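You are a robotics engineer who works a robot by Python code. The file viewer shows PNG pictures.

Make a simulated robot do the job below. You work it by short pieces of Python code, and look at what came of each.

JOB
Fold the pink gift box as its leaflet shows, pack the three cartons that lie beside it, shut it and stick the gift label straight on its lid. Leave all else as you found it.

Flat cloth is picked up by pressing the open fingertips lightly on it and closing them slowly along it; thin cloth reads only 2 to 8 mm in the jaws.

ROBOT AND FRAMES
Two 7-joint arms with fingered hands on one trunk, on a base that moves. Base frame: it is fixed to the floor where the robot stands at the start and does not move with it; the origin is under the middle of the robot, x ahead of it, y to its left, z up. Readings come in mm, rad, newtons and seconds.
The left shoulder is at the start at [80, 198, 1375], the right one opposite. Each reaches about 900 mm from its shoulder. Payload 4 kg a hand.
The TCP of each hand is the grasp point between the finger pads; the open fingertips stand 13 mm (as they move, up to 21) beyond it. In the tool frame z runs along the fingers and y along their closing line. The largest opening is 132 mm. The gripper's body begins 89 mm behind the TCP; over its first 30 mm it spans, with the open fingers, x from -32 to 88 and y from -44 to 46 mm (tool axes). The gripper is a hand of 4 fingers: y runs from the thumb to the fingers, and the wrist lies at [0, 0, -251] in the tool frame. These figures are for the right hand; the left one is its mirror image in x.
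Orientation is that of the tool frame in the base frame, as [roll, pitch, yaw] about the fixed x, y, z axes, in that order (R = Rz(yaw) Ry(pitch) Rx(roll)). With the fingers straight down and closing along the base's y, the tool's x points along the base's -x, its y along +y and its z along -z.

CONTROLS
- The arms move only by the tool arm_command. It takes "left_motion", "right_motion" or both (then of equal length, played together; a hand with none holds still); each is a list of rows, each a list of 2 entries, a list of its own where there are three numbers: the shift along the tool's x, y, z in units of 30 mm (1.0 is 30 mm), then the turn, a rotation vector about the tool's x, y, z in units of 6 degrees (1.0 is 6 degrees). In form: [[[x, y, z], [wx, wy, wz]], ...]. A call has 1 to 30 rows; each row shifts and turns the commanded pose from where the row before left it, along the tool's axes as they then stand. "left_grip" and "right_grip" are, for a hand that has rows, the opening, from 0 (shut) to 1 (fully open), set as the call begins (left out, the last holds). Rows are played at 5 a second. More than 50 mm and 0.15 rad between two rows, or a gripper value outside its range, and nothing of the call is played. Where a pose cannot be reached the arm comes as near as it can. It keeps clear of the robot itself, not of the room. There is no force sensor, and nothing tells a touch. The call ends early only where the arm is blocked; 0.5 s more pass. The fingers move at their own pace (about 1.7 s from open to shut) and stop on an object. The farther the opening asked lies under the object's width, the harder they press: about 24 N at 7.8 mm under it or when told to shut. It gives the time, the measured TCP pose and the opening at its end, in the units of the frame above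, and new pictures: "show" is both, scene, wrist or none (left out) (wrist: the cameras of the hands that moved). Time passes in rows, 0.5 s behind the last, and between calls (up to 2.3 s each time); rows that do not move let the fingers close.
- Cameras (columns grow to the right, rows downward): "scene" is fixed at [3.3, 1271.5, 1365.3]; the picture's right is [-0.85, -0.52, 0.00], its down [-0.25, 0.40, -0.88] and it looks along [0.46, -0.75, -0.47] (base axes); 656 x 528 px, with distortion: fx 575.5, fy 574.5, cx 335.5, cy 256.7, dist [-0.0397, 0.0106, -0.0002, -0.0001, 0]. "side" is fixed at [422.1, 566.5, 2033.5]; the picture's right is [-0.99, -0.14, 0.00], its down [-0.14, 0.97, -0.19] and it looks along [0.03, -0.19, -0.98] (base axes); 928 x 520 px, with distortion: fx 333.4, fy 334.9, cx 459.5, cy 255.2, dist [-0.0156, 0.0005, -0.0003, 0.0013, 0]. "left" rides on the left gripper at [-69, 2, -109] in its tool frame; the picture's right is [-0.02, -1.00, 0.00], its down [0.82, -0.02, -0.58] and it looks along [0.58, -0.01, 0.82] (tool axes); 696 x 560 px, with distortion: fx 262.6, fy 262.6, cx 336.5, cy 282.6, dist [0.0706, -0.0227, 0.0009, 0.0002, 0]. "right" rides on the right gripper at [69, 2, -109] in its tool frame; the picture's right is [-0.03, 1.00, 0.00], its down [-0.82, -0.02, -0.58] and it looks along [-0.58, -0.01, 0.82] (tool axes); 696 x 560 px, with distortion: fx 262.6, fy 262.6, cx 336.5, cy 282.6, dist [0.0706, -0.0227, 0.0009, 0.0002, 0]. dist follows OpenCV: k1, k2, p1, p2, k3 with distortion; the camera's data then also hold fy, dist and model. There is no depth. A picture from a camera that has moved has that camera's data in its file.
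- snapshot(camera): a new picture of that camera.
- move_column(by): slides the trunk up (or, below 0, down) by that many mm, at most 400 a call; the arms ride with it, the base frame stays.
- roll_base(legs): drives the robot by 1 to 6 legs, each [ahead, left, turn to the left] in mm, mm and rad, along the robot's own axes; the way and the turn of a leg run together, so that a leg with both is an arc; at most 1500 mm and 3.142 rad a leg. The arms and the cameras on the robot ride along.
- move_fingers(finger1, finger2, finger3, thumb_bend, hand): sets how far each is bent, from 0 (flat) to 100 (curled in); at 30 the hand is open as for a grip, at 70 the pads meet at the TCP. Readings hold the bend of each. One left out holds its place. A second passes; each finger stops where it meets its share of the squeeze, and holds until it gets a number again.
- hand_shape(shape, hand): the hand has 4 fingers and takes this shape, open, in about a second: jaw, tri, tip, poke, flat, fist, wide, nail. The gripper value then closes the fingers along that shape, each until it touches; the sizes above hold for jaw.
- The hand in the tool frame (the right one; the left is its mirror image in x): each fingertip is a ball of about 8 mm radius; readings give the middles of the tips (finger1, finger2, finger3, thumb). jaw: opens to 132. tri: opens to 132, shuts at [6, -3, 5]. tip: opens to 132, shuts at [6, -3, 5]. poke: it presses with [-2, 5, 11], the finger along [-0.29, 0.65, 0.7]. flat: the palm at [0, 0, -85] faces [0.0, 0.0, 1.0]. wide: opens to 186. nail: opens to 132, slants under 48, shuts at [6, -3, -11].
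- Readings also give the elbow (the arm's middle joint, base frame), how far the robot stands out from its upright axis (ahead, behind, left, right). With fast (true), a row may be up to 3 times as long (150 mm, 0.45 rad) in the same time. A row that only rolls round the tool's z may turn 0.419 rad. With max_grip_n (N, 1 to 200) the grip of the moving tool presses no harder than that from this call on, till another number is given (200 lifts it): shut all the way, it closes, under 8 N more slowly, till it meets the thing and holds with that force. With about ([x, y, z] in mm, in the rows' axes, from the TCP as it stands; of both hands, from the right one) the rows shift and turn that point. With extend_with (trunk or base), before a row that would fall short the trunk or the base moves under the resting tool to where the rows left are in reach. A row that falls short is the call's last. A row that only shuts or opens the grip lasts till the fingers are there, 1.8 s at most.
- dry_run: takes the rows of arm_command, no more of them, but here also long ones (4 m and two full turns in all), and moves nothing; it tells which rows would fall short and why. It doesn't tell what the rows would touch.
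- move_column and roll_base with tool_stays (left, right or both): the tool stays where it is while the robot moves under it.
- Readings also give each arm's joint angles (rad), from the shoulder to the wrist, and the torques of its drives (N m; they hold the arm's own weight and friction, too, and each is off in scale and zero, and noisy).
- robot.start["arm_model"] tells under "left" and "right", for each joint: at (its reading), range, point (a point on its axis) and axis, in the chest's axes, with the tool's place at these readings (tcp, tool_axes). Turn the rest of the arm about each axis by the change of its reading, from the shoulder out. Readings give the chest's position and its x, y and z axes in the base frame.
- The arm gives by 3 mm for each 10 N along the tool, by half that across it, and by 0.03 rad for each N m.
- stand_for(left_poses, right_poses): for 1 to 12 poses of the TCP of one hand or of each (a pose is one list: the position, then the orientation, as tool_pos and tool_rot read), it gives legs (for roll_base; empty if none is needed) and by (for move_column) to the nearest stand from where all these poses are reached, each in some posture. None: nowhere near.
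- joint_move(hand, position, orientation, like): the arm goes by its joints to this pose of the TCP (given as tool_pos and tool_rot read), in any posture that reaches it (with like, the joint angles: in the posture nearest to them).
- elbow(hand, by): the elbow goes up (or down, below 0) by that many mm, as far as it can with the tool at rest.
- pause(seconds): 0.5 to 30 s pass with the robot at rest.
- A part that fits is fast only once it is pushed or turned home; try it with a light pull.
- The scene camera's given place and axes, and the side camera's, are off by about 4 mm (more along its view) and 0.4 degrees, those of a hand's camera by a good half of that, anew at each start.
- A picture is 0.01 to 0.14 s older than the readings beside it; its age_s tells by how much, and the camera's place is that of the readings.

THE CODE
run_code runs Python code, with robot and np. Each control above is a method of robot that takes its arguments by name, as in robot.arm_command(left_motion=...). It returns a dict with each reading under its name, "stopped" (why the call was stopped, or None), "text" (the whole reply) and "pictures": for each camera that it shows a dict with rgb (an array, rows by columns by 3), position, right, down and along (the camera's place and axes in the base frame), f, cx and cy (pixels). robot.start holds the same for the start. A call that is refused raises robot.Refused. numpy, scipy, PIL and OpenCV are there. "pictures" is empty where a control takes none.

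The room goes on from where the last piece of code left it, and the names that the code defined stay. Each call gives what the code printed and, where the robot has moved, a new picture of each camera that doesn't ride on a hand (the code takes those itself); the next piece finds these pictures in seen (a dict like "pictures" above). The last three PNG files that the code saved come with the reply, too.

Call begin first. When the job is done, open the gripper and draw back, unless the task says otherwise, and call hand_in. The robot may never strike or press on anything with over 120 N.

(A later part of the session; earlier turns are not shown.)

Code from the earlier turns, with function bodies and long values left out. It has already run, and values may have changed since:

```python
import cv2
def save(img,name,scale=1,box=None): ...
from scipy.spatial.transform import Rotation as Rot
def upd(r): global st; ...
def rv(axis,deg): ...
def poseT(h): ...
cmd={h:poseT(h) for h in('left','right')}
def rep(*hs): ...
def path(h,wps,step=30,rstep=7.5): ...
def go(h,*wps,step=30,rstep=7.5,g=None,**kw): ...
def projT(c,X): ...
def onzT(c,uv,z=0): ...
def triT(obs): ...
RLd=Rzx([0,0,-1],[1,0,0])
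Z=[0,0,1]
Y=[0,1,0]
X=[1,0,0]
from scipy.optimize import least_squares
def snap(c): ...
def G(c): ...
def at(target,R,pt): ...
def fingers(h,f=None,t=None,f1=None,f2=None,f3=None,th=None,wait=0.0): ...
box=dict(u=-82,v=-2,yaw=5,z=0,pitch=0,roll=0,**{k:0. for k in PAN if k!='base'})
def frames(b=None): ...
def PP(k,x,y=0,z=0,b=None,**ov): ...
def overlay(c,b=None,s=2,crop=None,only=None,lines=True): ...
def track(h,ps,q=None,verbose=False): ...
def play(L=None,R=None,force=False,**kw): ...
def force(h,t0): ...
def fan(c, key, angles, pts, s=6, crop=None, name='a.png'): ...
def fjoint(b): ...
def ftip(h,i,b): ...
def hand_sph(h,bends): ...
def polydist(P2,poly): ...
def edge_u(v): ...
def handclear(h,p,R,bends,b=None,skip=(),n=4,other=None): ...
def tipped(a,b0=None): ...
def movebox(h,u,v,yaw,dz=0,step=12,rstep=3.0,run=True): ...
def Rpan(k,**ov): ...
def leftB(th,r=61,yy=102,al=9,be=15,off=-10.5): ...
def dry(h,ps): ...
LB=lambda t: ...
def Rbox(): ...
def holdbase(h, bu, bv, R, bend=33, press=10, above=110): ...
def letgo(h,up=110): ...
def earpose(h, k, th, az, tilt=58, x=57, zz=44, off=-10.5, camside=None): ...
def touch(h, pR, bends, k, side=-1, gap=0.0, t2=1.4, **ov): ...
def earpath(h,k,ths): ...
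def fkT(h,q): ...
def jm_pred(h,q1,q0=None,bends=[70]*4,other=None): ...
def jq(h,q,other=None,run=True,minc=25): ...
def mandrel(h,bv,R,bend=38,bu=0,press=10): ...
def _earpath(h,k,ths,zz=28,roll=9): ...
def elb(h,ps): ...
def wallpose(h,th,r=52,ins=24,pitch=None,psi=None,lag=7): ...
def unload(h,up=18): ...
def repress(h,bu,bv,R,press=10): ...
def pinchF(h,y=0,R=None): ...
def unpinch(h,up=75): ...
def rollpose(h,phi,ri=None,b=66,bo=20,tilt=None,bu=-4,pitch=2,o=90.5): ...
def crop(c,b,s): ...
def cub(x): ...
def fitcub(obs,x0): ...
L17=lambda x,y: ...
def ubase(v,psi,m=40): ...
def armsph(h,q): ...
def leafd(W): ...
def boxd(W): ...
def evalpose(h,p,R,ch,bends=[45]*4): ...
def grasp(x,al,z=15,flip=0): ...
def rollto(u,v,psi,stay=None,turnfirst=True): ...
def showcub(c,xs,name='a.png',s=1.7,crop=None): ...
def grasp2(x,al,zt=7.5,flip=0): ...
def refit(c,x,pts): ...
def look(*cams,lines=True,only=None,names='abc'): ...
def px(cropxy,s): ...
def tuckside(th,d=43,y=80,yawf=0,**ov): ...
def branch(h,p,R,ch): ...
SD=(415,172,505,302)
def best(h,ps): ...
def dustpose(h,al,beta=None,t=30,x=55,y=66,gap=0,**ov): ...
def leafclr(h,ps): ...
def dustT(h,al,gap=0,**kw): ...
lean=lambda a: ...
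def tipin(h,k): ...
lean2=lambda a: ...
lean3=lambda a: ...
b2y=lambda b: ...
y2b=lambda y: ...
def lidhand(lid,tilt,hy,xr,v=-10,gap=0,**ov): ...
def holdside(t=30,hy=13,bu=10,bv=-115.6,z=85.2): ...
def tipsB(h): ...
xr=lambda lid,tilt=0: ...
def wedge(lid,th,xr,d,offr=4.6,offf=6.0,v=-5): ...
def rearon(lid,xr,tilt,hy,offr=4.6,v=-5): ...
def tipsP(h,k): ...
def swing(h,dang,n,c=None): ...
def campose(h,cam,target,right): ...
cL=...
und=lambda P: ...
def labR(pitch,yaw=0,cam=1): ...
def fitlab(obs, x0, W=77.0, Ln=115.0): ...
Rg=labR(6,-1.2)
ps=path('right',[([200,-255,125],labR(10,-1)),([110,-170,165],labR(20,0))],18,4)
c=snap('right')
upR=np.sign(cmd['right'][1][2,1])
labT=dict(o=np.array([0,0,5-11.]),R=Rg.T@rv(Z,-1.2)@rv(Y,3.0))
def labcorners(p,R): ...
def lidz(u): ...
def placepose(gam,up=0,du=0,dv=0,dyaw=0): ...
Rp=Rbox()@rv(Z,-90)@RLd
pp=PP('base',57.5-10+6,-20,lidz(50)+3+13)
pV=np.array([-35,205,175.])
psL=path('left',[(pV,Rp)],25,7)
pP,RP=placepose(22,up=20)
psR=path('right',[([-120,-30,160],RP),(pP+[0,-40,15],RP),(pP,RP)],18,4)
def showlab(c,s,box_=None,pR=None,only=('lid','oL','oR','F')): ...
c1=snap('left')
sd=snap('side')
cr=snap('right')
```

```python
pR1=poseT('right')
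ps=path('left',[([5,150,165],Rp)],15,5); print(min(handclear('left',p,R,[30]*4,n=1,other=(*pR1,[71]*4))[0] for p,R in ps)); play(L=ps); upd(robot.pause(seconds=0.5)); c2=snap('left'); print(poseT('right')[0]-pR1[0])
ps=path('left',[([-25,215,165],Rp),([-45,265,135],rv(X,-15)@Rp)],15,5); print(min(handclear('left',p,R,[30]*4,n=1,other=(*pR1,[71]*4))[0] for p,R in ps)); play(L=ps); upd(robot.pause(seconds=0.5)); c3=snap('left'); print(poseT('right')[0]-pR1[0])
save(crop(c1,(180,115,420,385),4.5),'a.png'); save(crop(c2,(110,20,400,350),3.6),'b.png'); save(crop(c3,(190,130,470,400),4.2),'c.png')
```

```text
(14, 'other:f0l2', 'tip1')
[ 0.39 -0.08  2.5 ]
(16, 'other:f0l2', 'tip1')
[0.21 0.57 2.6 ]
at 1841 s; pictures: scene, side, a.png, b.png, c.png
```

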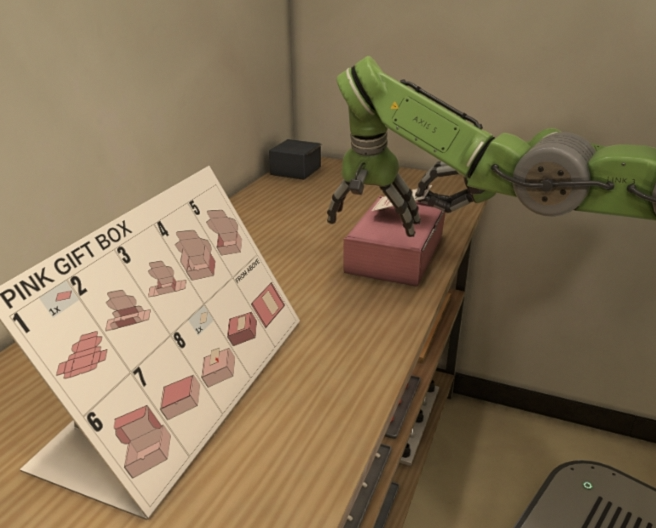

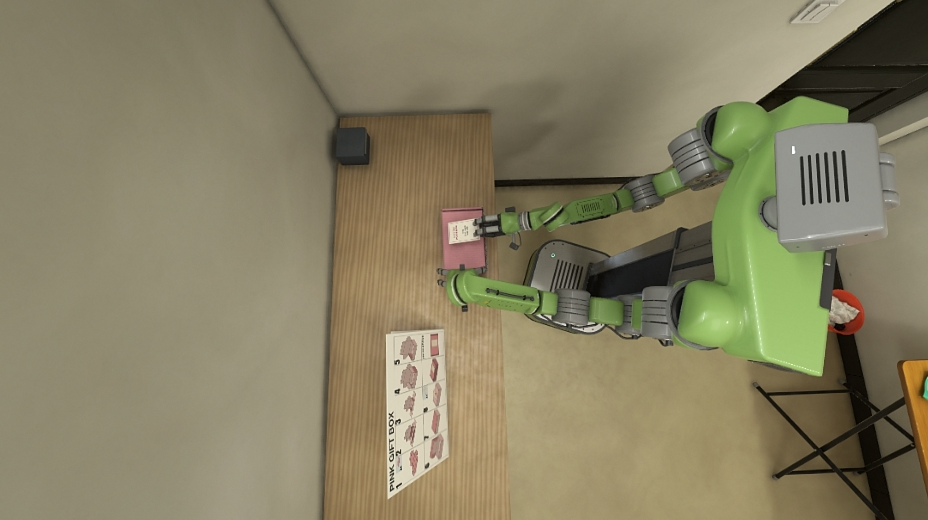

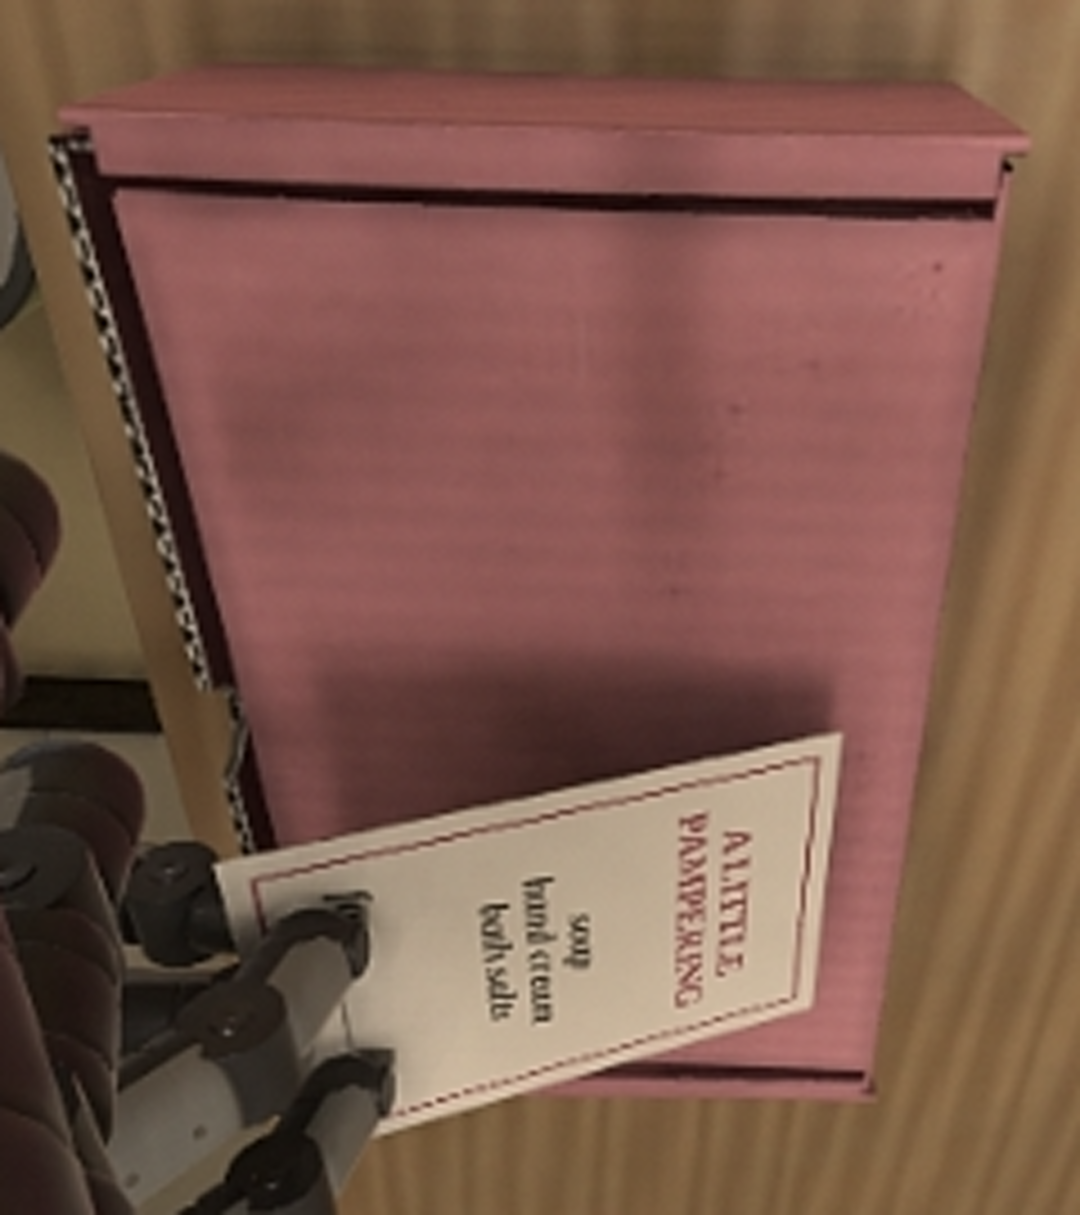

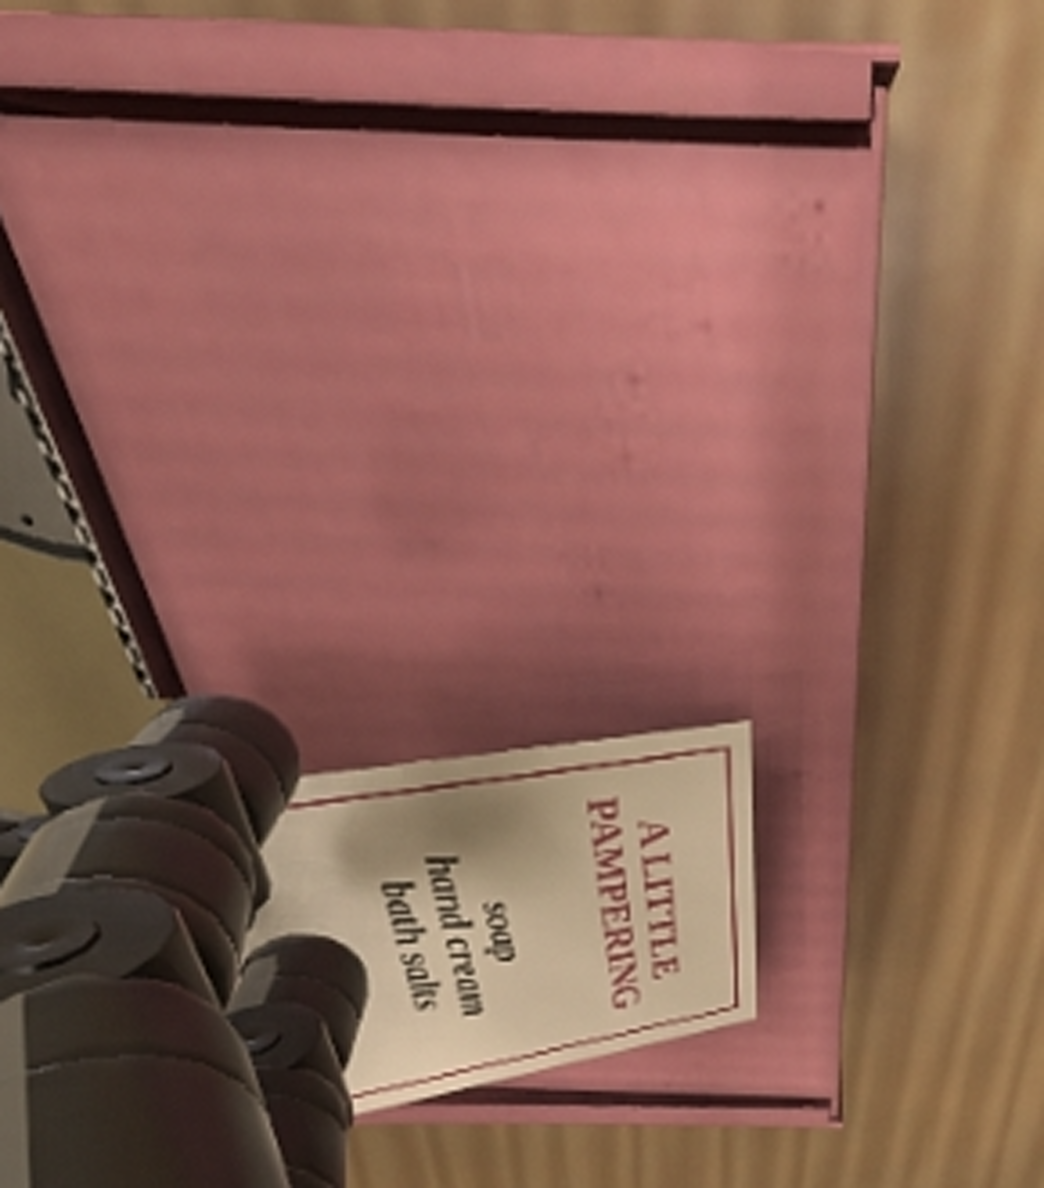

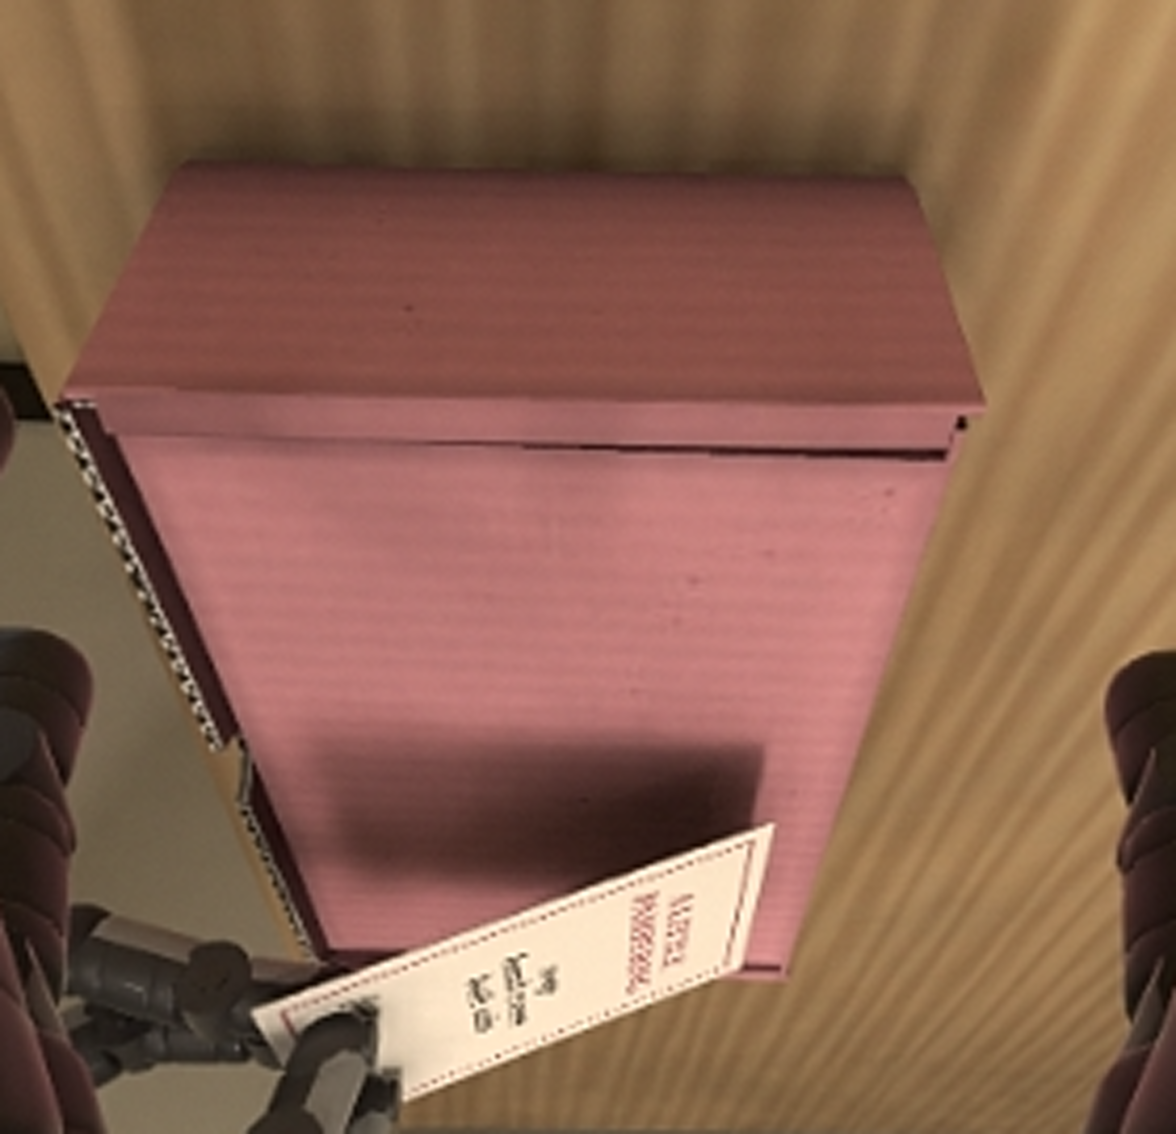

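```python
q1=px((180,115),4.5); q2=px((110,20),3.6); q3=px((190,130),4.2)
BP={'oLf':[(61,110),None,(63,388)],'oLb':[(1029,137),(900,46),(985,404)],'lidLb':[(994,221),(871,147),(946,461)],'lidLf':[(114,190),None,(116,433)],'oRb':[(875,1101),(843,1127),(786,981)],'lidRb':[(864,1071),(830,1098),(781,965)],'m1':[(938,266),(819,206),(888,492)],'m2':[(736,408),(633,380),(693,581)],'m3':[(673,591),(599,593),(636,691)]}
LP={'NL':[(215,863),None,(251,1011)],'FL':[(843,732),(751,719),(775,823)],'FR':[(811,1008),(755,1019),(741,968)]}
cams=[c1,c2,c3]; qs=[q1,q2,q3]; dR=[np.zeros(3),np.array([0.39,-0.08,2.5]),np.array([0.21,0.57,2.6])]
def camadj(c,x):
    d=dict(c); Rr=Rot.from_rotvec(np.radians(x[3:])).as_matrix(); d['position']=np.array(c['position'])+x[:3]
    for k in('right','down','along'): d[k]=Rr@np.array(c[k])
    return d
names=list(BP); X0=np.array([triT([(c,q(*v)) for c,q,v in zip(cams,qs,BP[k]) if v])[0] for k in names])
C={'NL':(0,.5),'NR':(0,-.5),'FL':(1,.5),'FR':(1,-.5)}
def lc(x,k): return x[:3]+rv(Z,x[3])@rv(Y,x[4])@rv(X,x[5])@np.array([C[k][0]*x[6],C[k][1]*x[7],0])
def f(x):
    ca=[camadj(c,x[6*i:6*i+6]) for i,c in enumerate(cams)]; P=x[26:].reshape(-1,3); L=x[18:26]; r=[]
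    for j,k in enumerate(names):
        for c,q,v in zip(ca,qs,BP[k]):
            if v: r+=list((projT(c,P[j])[0]-q(*v))/0.4)
    for k in LP:
        for c,q,v,d in zip(ca,qs,LP[k],dR):
            if v: r+=list((projT(c,lc(L,k)+d)[0]-q(*v))/0.4)
    r+=list(x[:18]/np.tile([.8,.8,.8,.25,.25,.25],3)); r+=[(L[6]-115)/1.0,(L[7]-77.5)/0.8,L[5]/1.0]
    return np.array(r)
o=labcorners(*pR1); x0=np.r_[np.zeros(18),(o['NL']+o['NR'])/2,0,22,0,115,77.5,X0.ravel()]
r=least_squares(f,x0); x=r.x; print('rms',np.sqrt((r.fun**2).mean()).round(2),x[:18].round(2))
P=dict(zip(names,x[26:].reshape(-1,3))); L=x[18:26]
for k in P: print(k,P[k].round(1))
print('label',L.round(2)); 
ca=[camadj(c,x[6*i:6*i+6]) for i,c in enumerate(cams)]
print('lidRf',onzT(ca[2],q3(327,949),P['lidLf'][2]).round(1))
ang=lambda a,b: round(float(np.degrees(np.arctan2(*(b-a)[[1,0]]))),2)
print('yaws',ang(P['oLf'],P['oLb']),ang(P['lidLf'],P['lidLb']),ang(P['oRb'],P['oLb'])-90,ang(P['lidRb'],P['lidLb'])-90)
sd=snap('side'); save(showlab(sd,10,(430,195,500,285)),'a.png'); save(crop(sd,(430,195,500,285),10),'b.png')
```

```text
rms 0.88 [-0.65  0.32 -0.69  0.24 -0.01 -0.12  0.11 -0.12  1.45 -0.    0.17  0.04  0.53 -0.21 -0.76  0.04  0.09  0.14]
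oLf [-135.1  250.8   75.2]
oLb [ 16.7 250.   73.5]
lidLb [ 12.9 238.2  74.6]
lidLf [-131.4  239.3   72.5]
oRb [15.9 12.4 73.5]
lidRb [11.9 24.8 73.7]
m1 [  4.6 230.9  74.4]
m2 [-28.8 206.   73.8]
m3 [-39.8 168.5  73. ]
label [-114.21  112.5   137.39   -0.25   21.94    0.14  114.84   77.72]
lidRf [-133.2   30.    72.5]
yaws -0.32 -0.45 -0.20000000000000284 -0.269999999999996
at 1841 s; pictures: a.png, b.png
```

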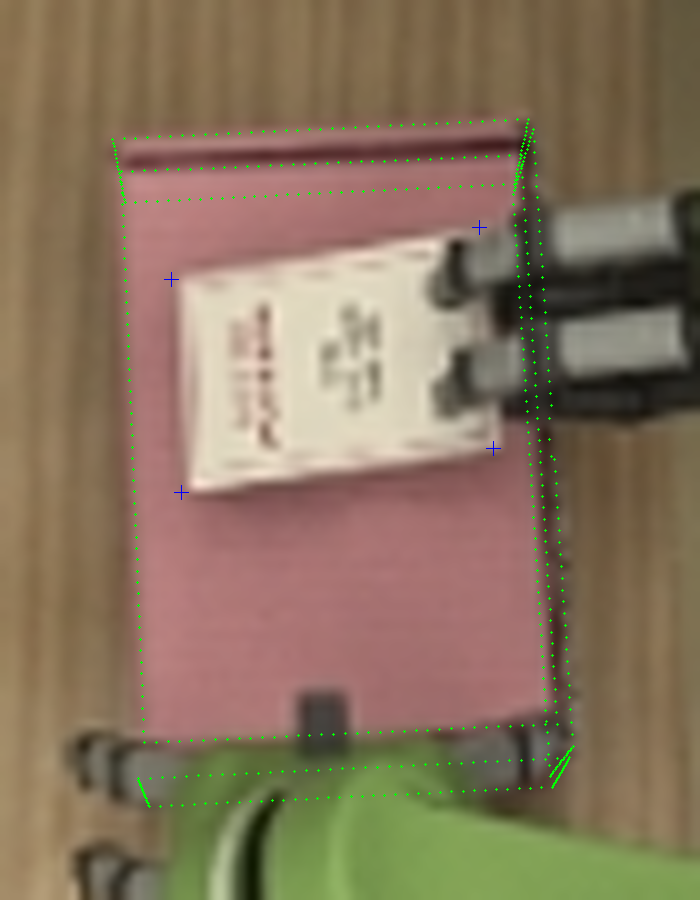

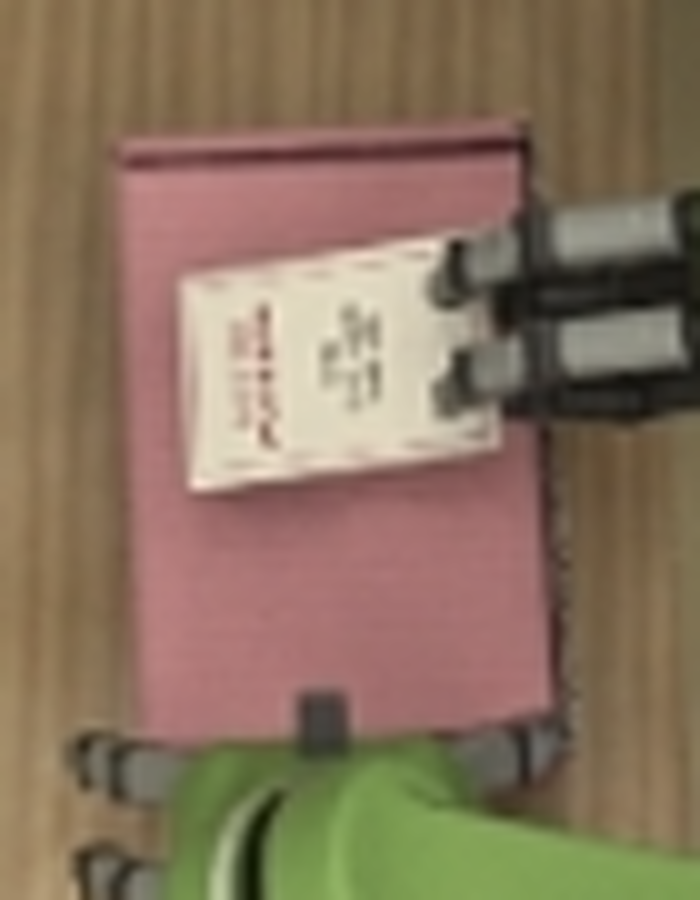

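```python
A1=rv(Z,L[3])@rv(Y,L[4])@rv(X,L[5]); labT=dict(o=pR1[1].T@(L[:3]-pR1[0]),R=pR1[1].T@A1); print(labT['o'].round(1))
box.update(u=-59.9,v=131.6,yaw=-0.3)
lidz=lambda u: 74.4+(u-70)*0.013
def faredge():
    cs=labcorners(*poseT('right')); M=frames()['base']; return {k:((v-M[:3,3])@M[:3,:3]).round(1) for k,v in cs.items()}
def servoR(target,n=2):
    for i in range(n):
        e=target[0]-poseT('right')[0]; eR=target[1]@poseT('right')[1].T
        go('right',(cmd['right'][0]+e,eR@cmd['right'][1]),step=4); upd(robot.pause(seconds=0.5))
YF=b2y(66)
def presspose(bu,bv,z,y=YF): return at(PP('base',bu,bv,z),Rp,[0,y,5])
pH2,_=presspose(57.5-7,-20.2,lidz(50)+3+8+22)
ps=path('left',[([-10,215,150],Rp),(pH2+[0,20,25],Rp),(pH2,Rp)],15,5)
fingers('left',66,54)
print(min(handclear('left',p,R,[66,66,54,54],n=1,other=(*pR1,[71]*4))[0] for p,R in ps),best('left',ps)[-3:])
play(L=ps)
servoR(placepose(22,up=4),n=2); rep(); print(faredge())
c=snap('left'); save(showlab(c,2.6,(120,20,560,420)),'a.png'); save(showlab(snap('right'),3,(150,100,520,400)),'b.png'); save(crop(snap('scene'),(335,150,475,290),7),'c.png')
```

```text
[-1.4 -0.8 -8.1]
(23, 'lid', 'tip0') [0.5, 0.5, 0.5]
left p [  5.2 113.8 114.5] err [0.2 2.8 2.4] [-0.2 -0.2 -0.2] q [-0.2   0.71  0.65  0.38  0.74 -2.13 -1.86] w 33.7 [66.0, 66.0, 54.0, 54.0]
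right p [-103.3  113.2  118. ] err [-3.5  2.2 -1.5] [-0.2  0.   0.2] q [-0.56 -0.69  1.17  1.23 -0.15 -0.7   0.54] w 0.1 [71.0, 71.0, 71.0, 72.0]
{'NL': array([-51. ,  18.4, 120.6]), 'NR': array([-50.9, -58.6, 120.8]), 'FL': array([55.6, 18.4, 77.5]), 'FR': array([ 55.7, -58.6,  77.6])}
at 1849 s; pictures: scene, side, a.png, b.png, c.png
```

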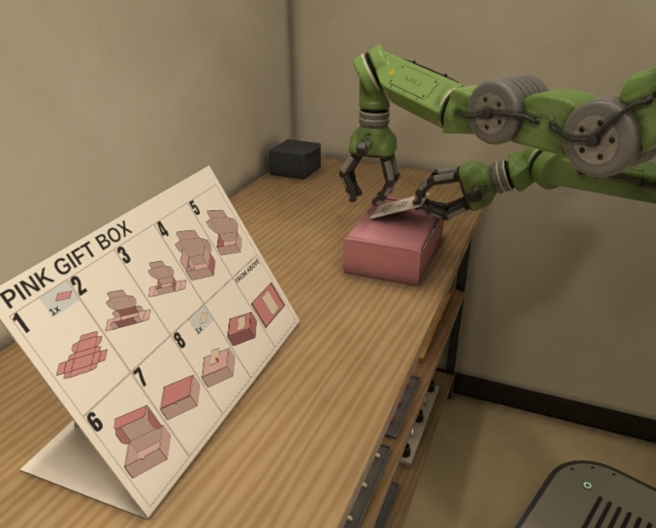

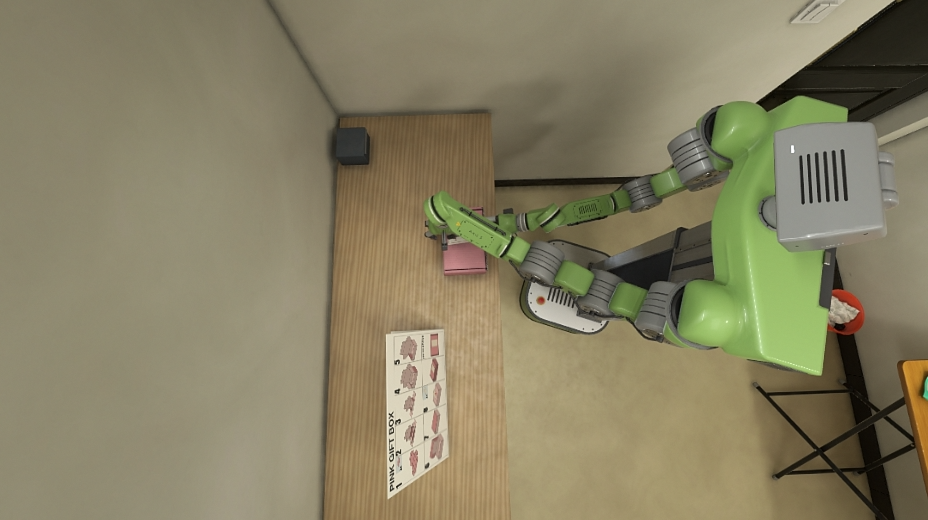

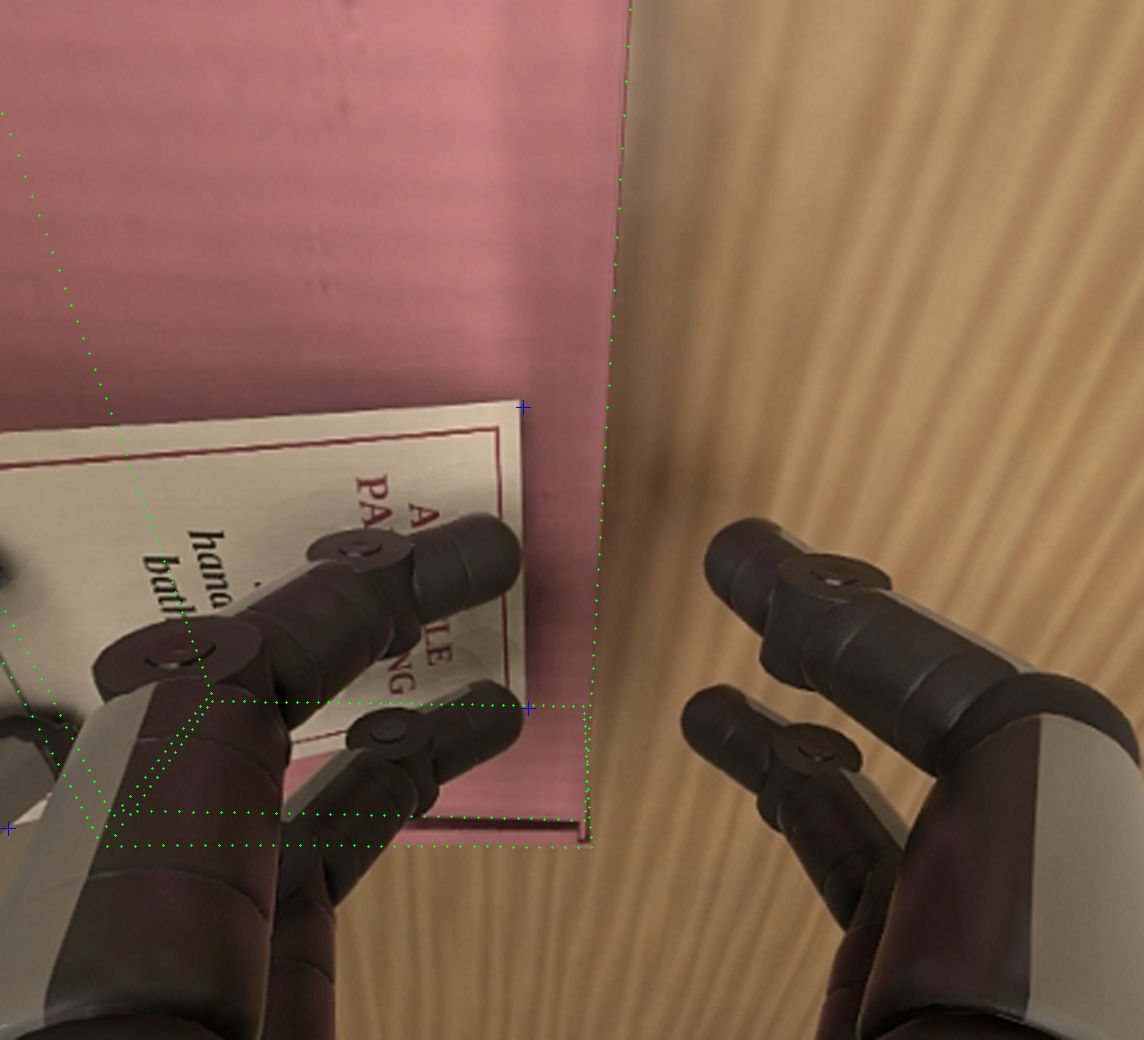

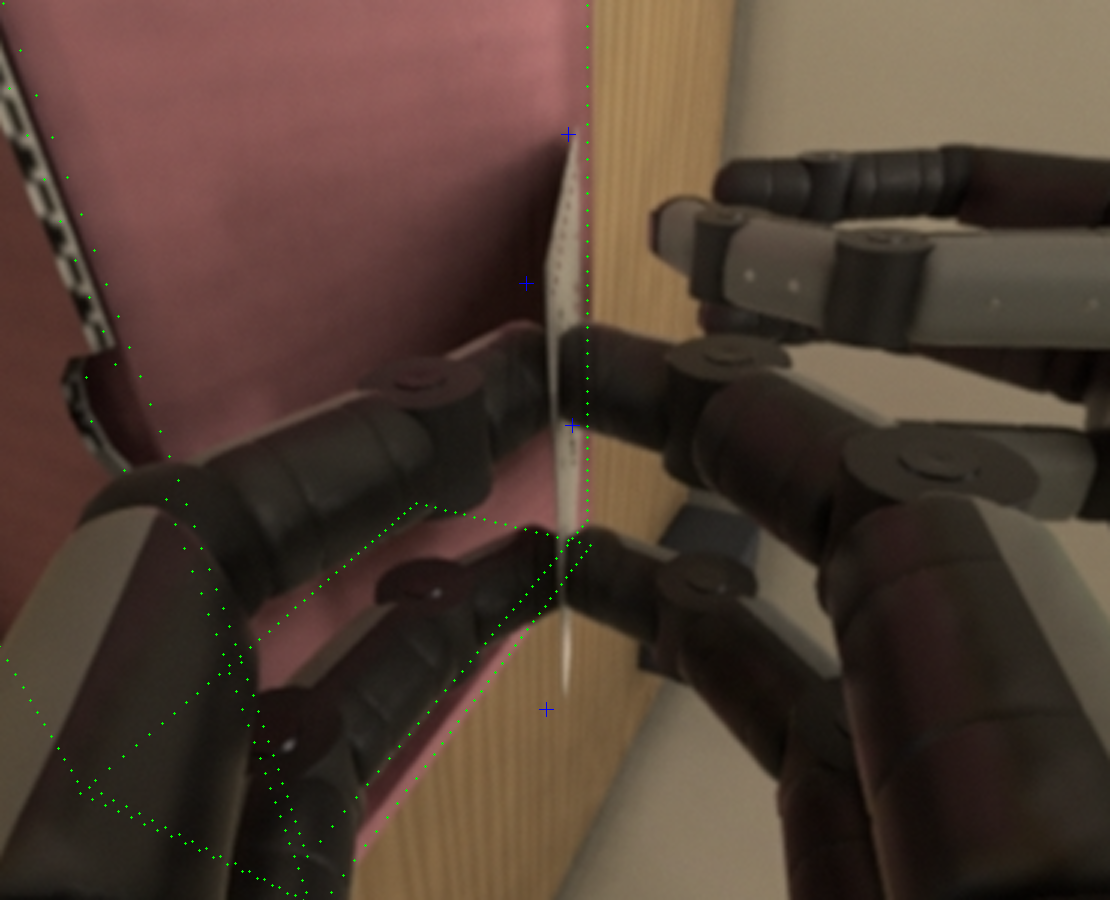

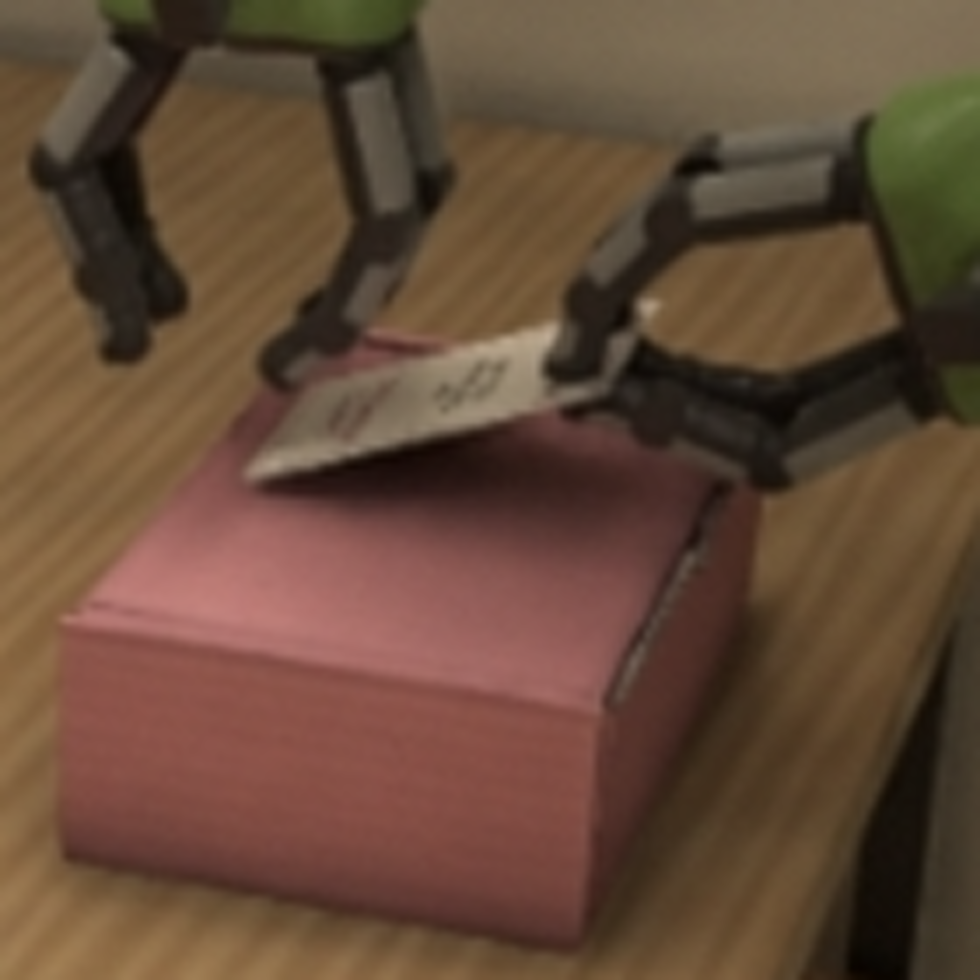

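```python
import inspect
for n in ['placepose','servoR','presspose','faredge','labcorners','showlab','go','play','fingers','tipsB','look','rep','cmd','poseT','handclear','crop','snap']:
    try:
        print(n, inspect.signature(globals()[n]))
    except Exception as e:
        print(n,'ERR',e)
print(box)
print(faredge())
print(tipsB('left')); print(tipsB('right'))
rep()
```

```text
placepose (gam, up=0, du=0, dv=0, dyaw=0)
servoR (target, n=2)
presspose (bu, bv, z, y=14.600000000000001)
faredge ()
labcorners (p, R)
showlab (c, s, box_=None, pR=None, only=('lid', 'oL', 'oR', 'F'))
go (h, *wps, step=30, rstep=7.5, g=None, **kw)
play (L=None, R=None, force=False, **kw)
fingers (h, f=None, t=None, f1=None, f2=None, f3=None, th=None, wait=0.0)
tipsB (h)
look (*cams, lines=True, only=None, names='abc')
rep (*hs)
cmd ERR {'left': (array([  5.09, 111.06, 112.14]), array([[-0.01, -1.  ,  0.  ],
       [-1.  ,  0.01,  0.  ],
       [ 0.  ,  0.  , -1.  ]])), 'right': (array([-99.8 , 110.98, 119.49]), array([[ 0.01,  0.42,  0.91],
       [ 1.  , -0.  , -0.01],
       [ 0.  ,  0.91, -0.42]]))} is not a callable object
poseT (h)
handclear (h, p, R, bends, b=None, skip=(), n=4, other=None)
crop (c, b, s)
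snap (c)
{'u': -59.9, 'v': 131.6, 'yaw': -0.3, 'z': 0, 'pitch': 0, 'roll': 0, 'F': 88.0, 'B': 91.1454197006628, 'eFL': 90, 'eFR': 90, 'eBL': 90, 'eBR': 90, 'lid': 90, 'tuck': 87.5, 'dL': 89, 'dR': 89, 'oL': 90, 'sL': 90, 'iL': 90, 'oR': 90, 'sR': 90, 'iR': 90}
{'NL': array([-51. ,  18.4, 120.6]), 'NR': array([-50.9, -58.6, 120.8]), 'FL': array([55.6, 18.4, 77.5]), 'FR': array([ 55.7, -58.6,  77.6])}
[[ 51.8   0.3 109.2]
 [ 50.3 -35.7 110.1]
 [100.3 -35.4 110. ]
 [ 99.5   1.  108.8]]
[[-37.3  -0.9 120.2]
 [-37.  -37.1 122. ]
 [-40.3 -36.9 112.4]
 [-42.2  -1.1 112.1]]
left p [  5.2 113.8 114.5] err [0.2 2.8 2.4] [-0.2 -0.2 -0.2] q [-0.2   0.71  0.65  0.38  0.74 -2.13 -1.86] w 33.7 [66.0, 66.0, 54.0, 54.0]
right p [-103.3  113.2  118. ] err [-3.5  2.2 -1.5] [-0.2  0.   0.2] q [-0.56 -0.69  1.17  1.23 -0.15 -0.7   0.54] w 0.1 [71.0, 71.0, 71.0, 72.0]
at 1849 s; pictures: none, as the robot has not moved
```

```python
import time
for c,s in (('right',2),('left',2)):
    s_=snap(c)
    print(type(s_))
try:
    showlab('right',2)
except Exception as e:
    print('E',e)
```

```text
<class 'dict'>
<class 'dict'>
E string indices must be integers, not 'str'
at 1849 s; pictures: none, as the robot has not moved
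```

```python
import dis
cr=snap('right'); cl=snap('left'); cs_=snap('side')
save(showlab(cr,2),'a.png'); save(showlab(cl,2),'b.png')
save(showlab(cs_,8,SD),'c.png')
```

```text
at 1849 s; pictures: a.png, b.png, c.png
```

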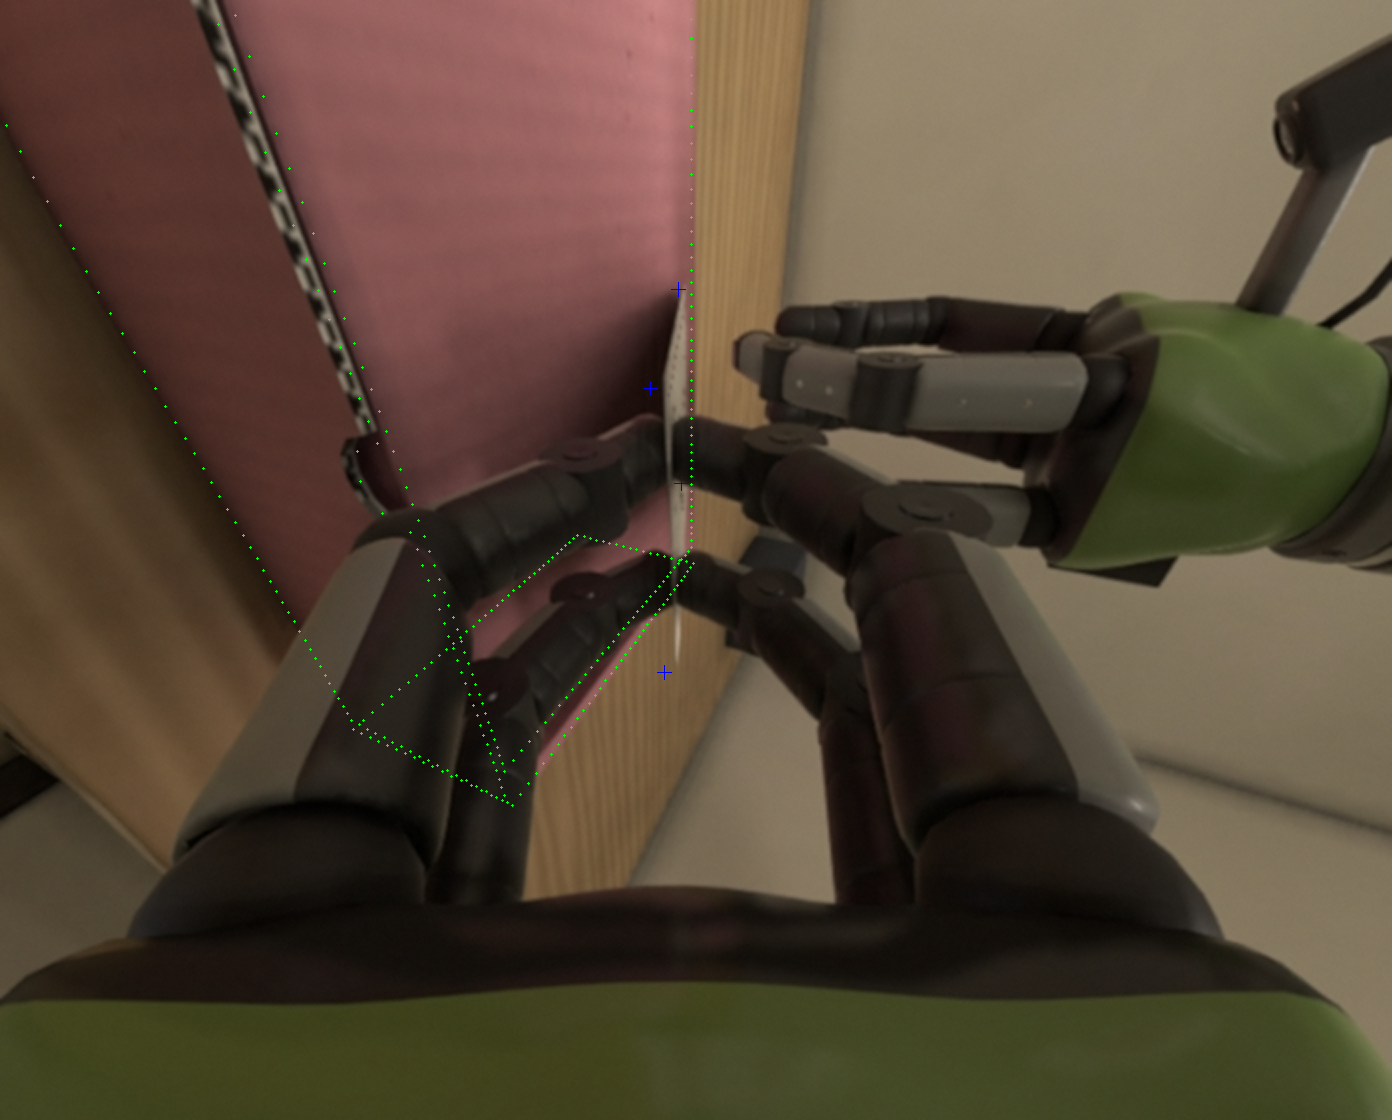

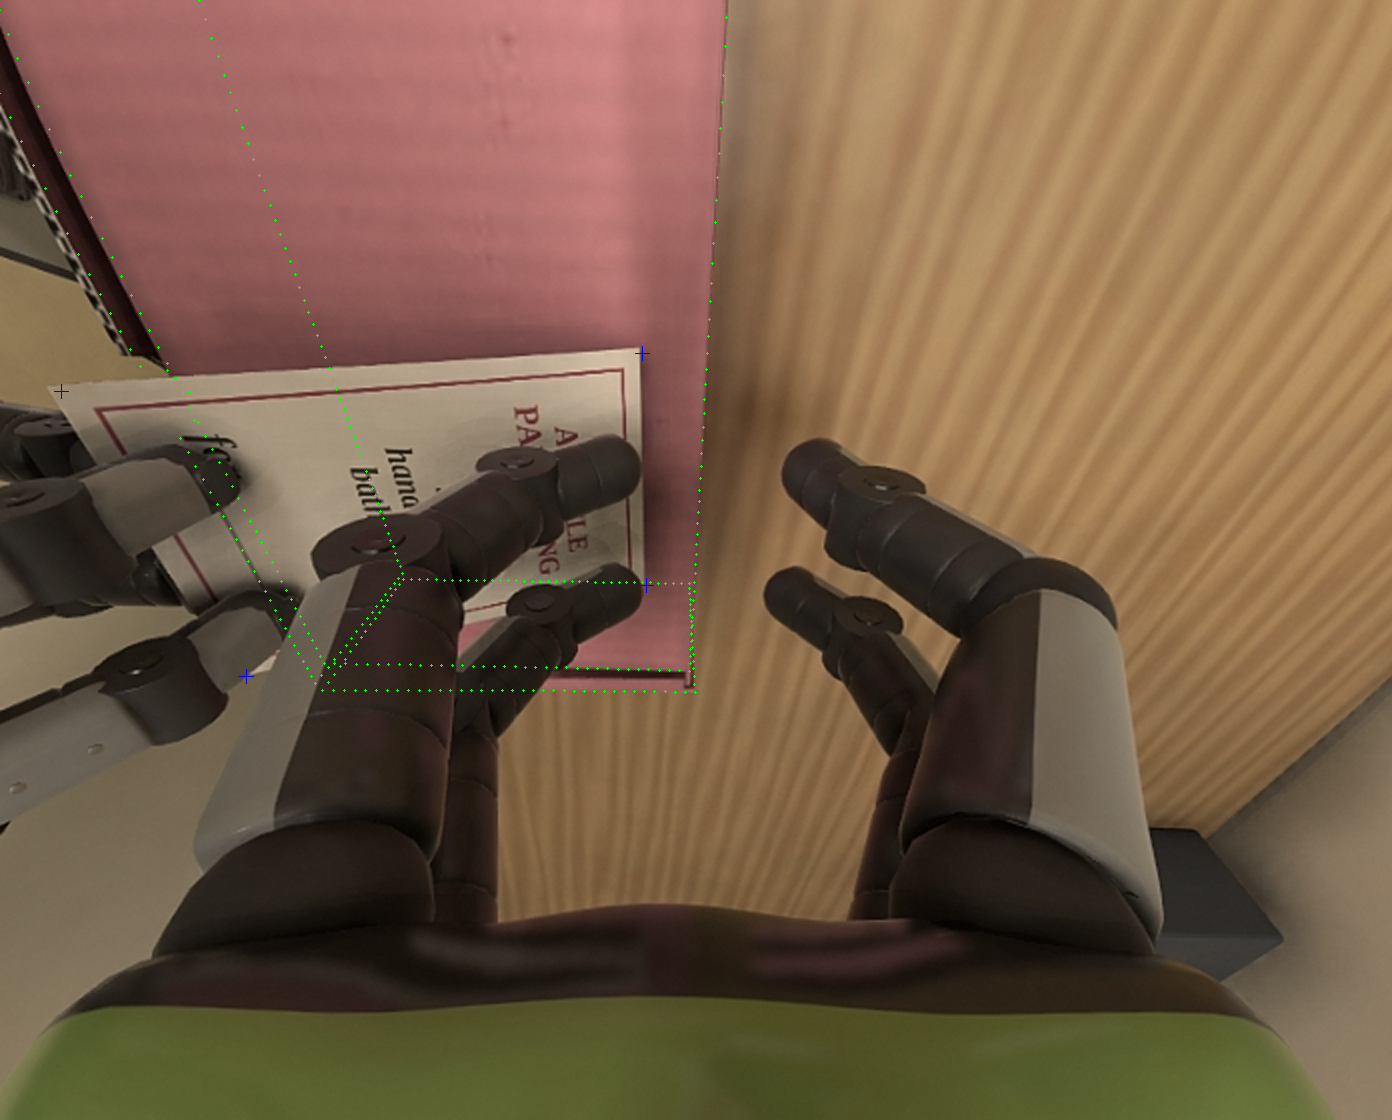

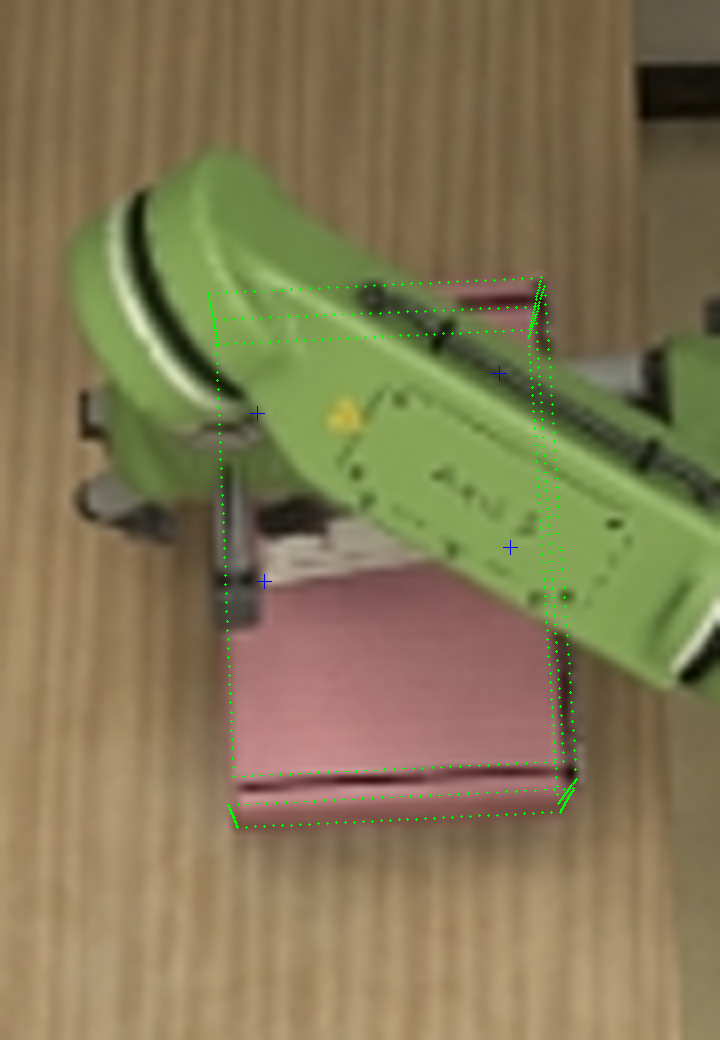

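```python
names=[k for k,v in globals().items() if isinstance(v,dict) and 'rgb' in v]
import cv2
tiles=[]
for k in names:
    im_=cv2.resize(globals()[k]['rgb'],(300,240)).copy()
    cv2.putText(im_,k,(5,22),cv2.FONT_HERSHEY_SIMPLEX,0.8,(255,255,0),2)
    tiles.append(im_)
while len(tiles)%5: tiles.append(np.zeros_like(tiles[0]))
sheet=np.vstack([np.hstack(tiles[i:i+5]) for i in range(0,len(tiles),5)])
from PIL import Image
Image.fromarray(sheet).save('a.png')
```

```text
at 1849 s; pictures: a.png
```

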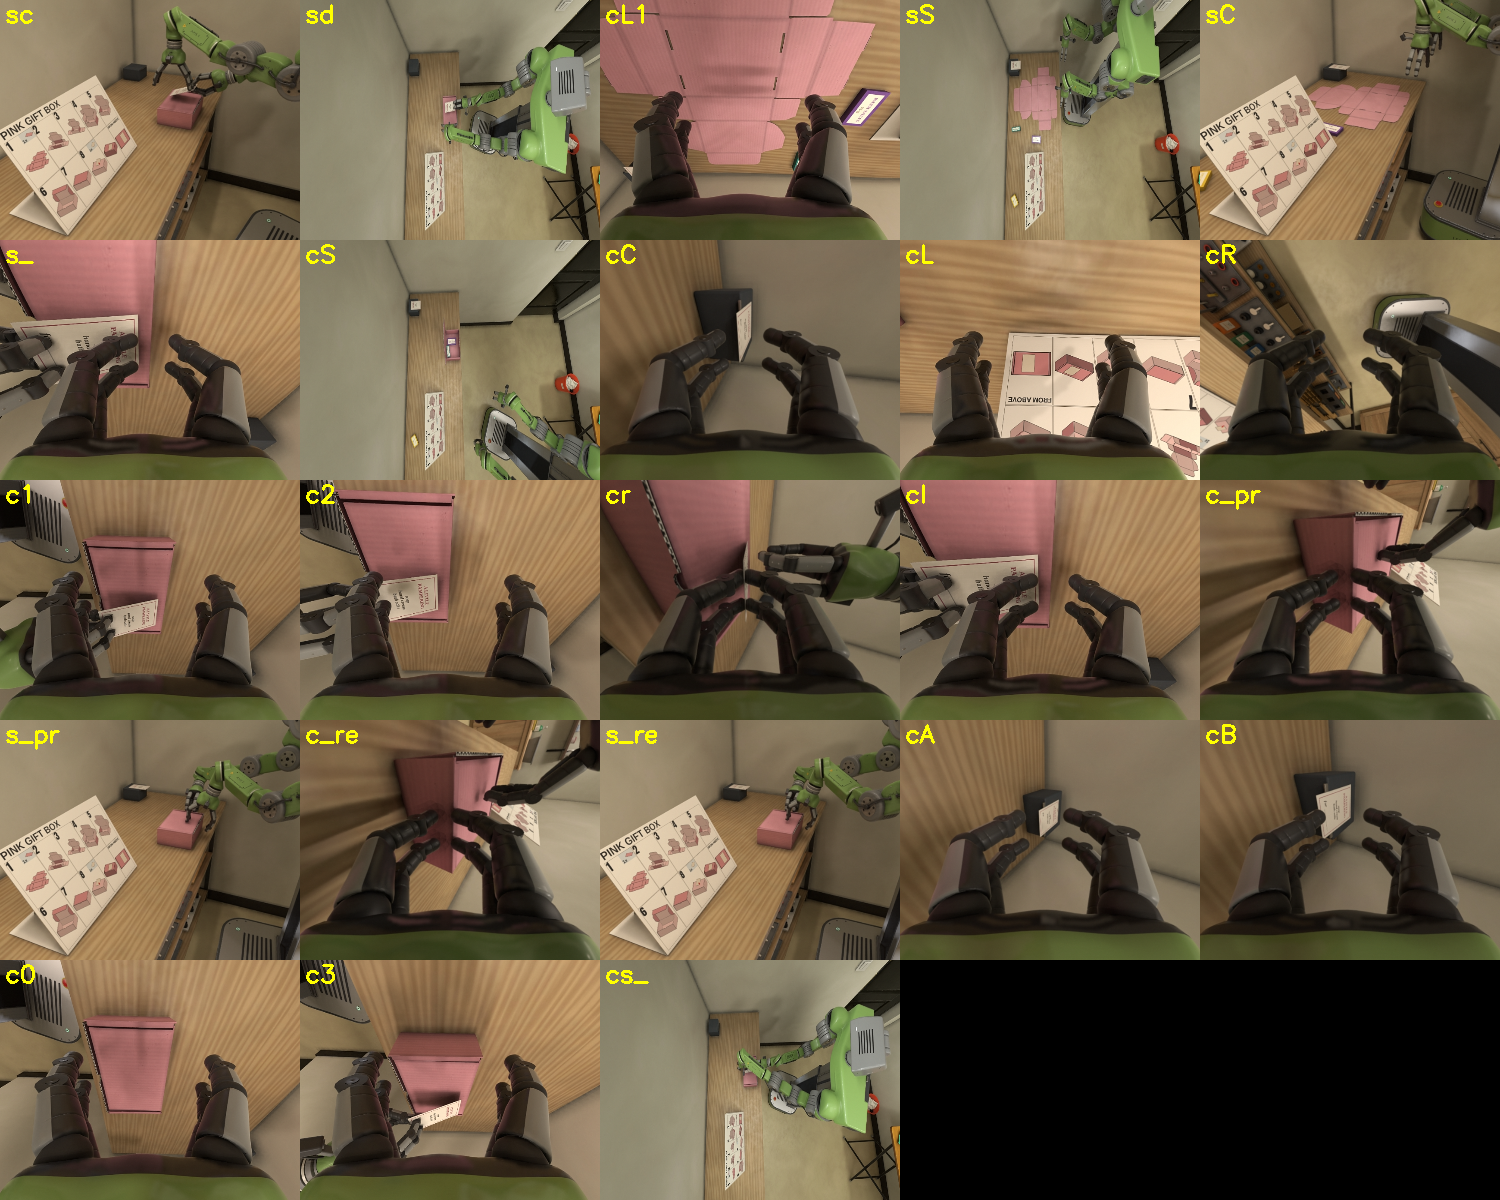

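```python
im_=cL['rgb'][200:400,230:460]
im_=cv2.resize(im_[::-1,::-1],None,fx=6,fy=6,interpolation=cv2.INTER_CUBIC)
Image.fromarray(im_).save('a.png')
```

```text
at 1849 s; pictures: a.png
```

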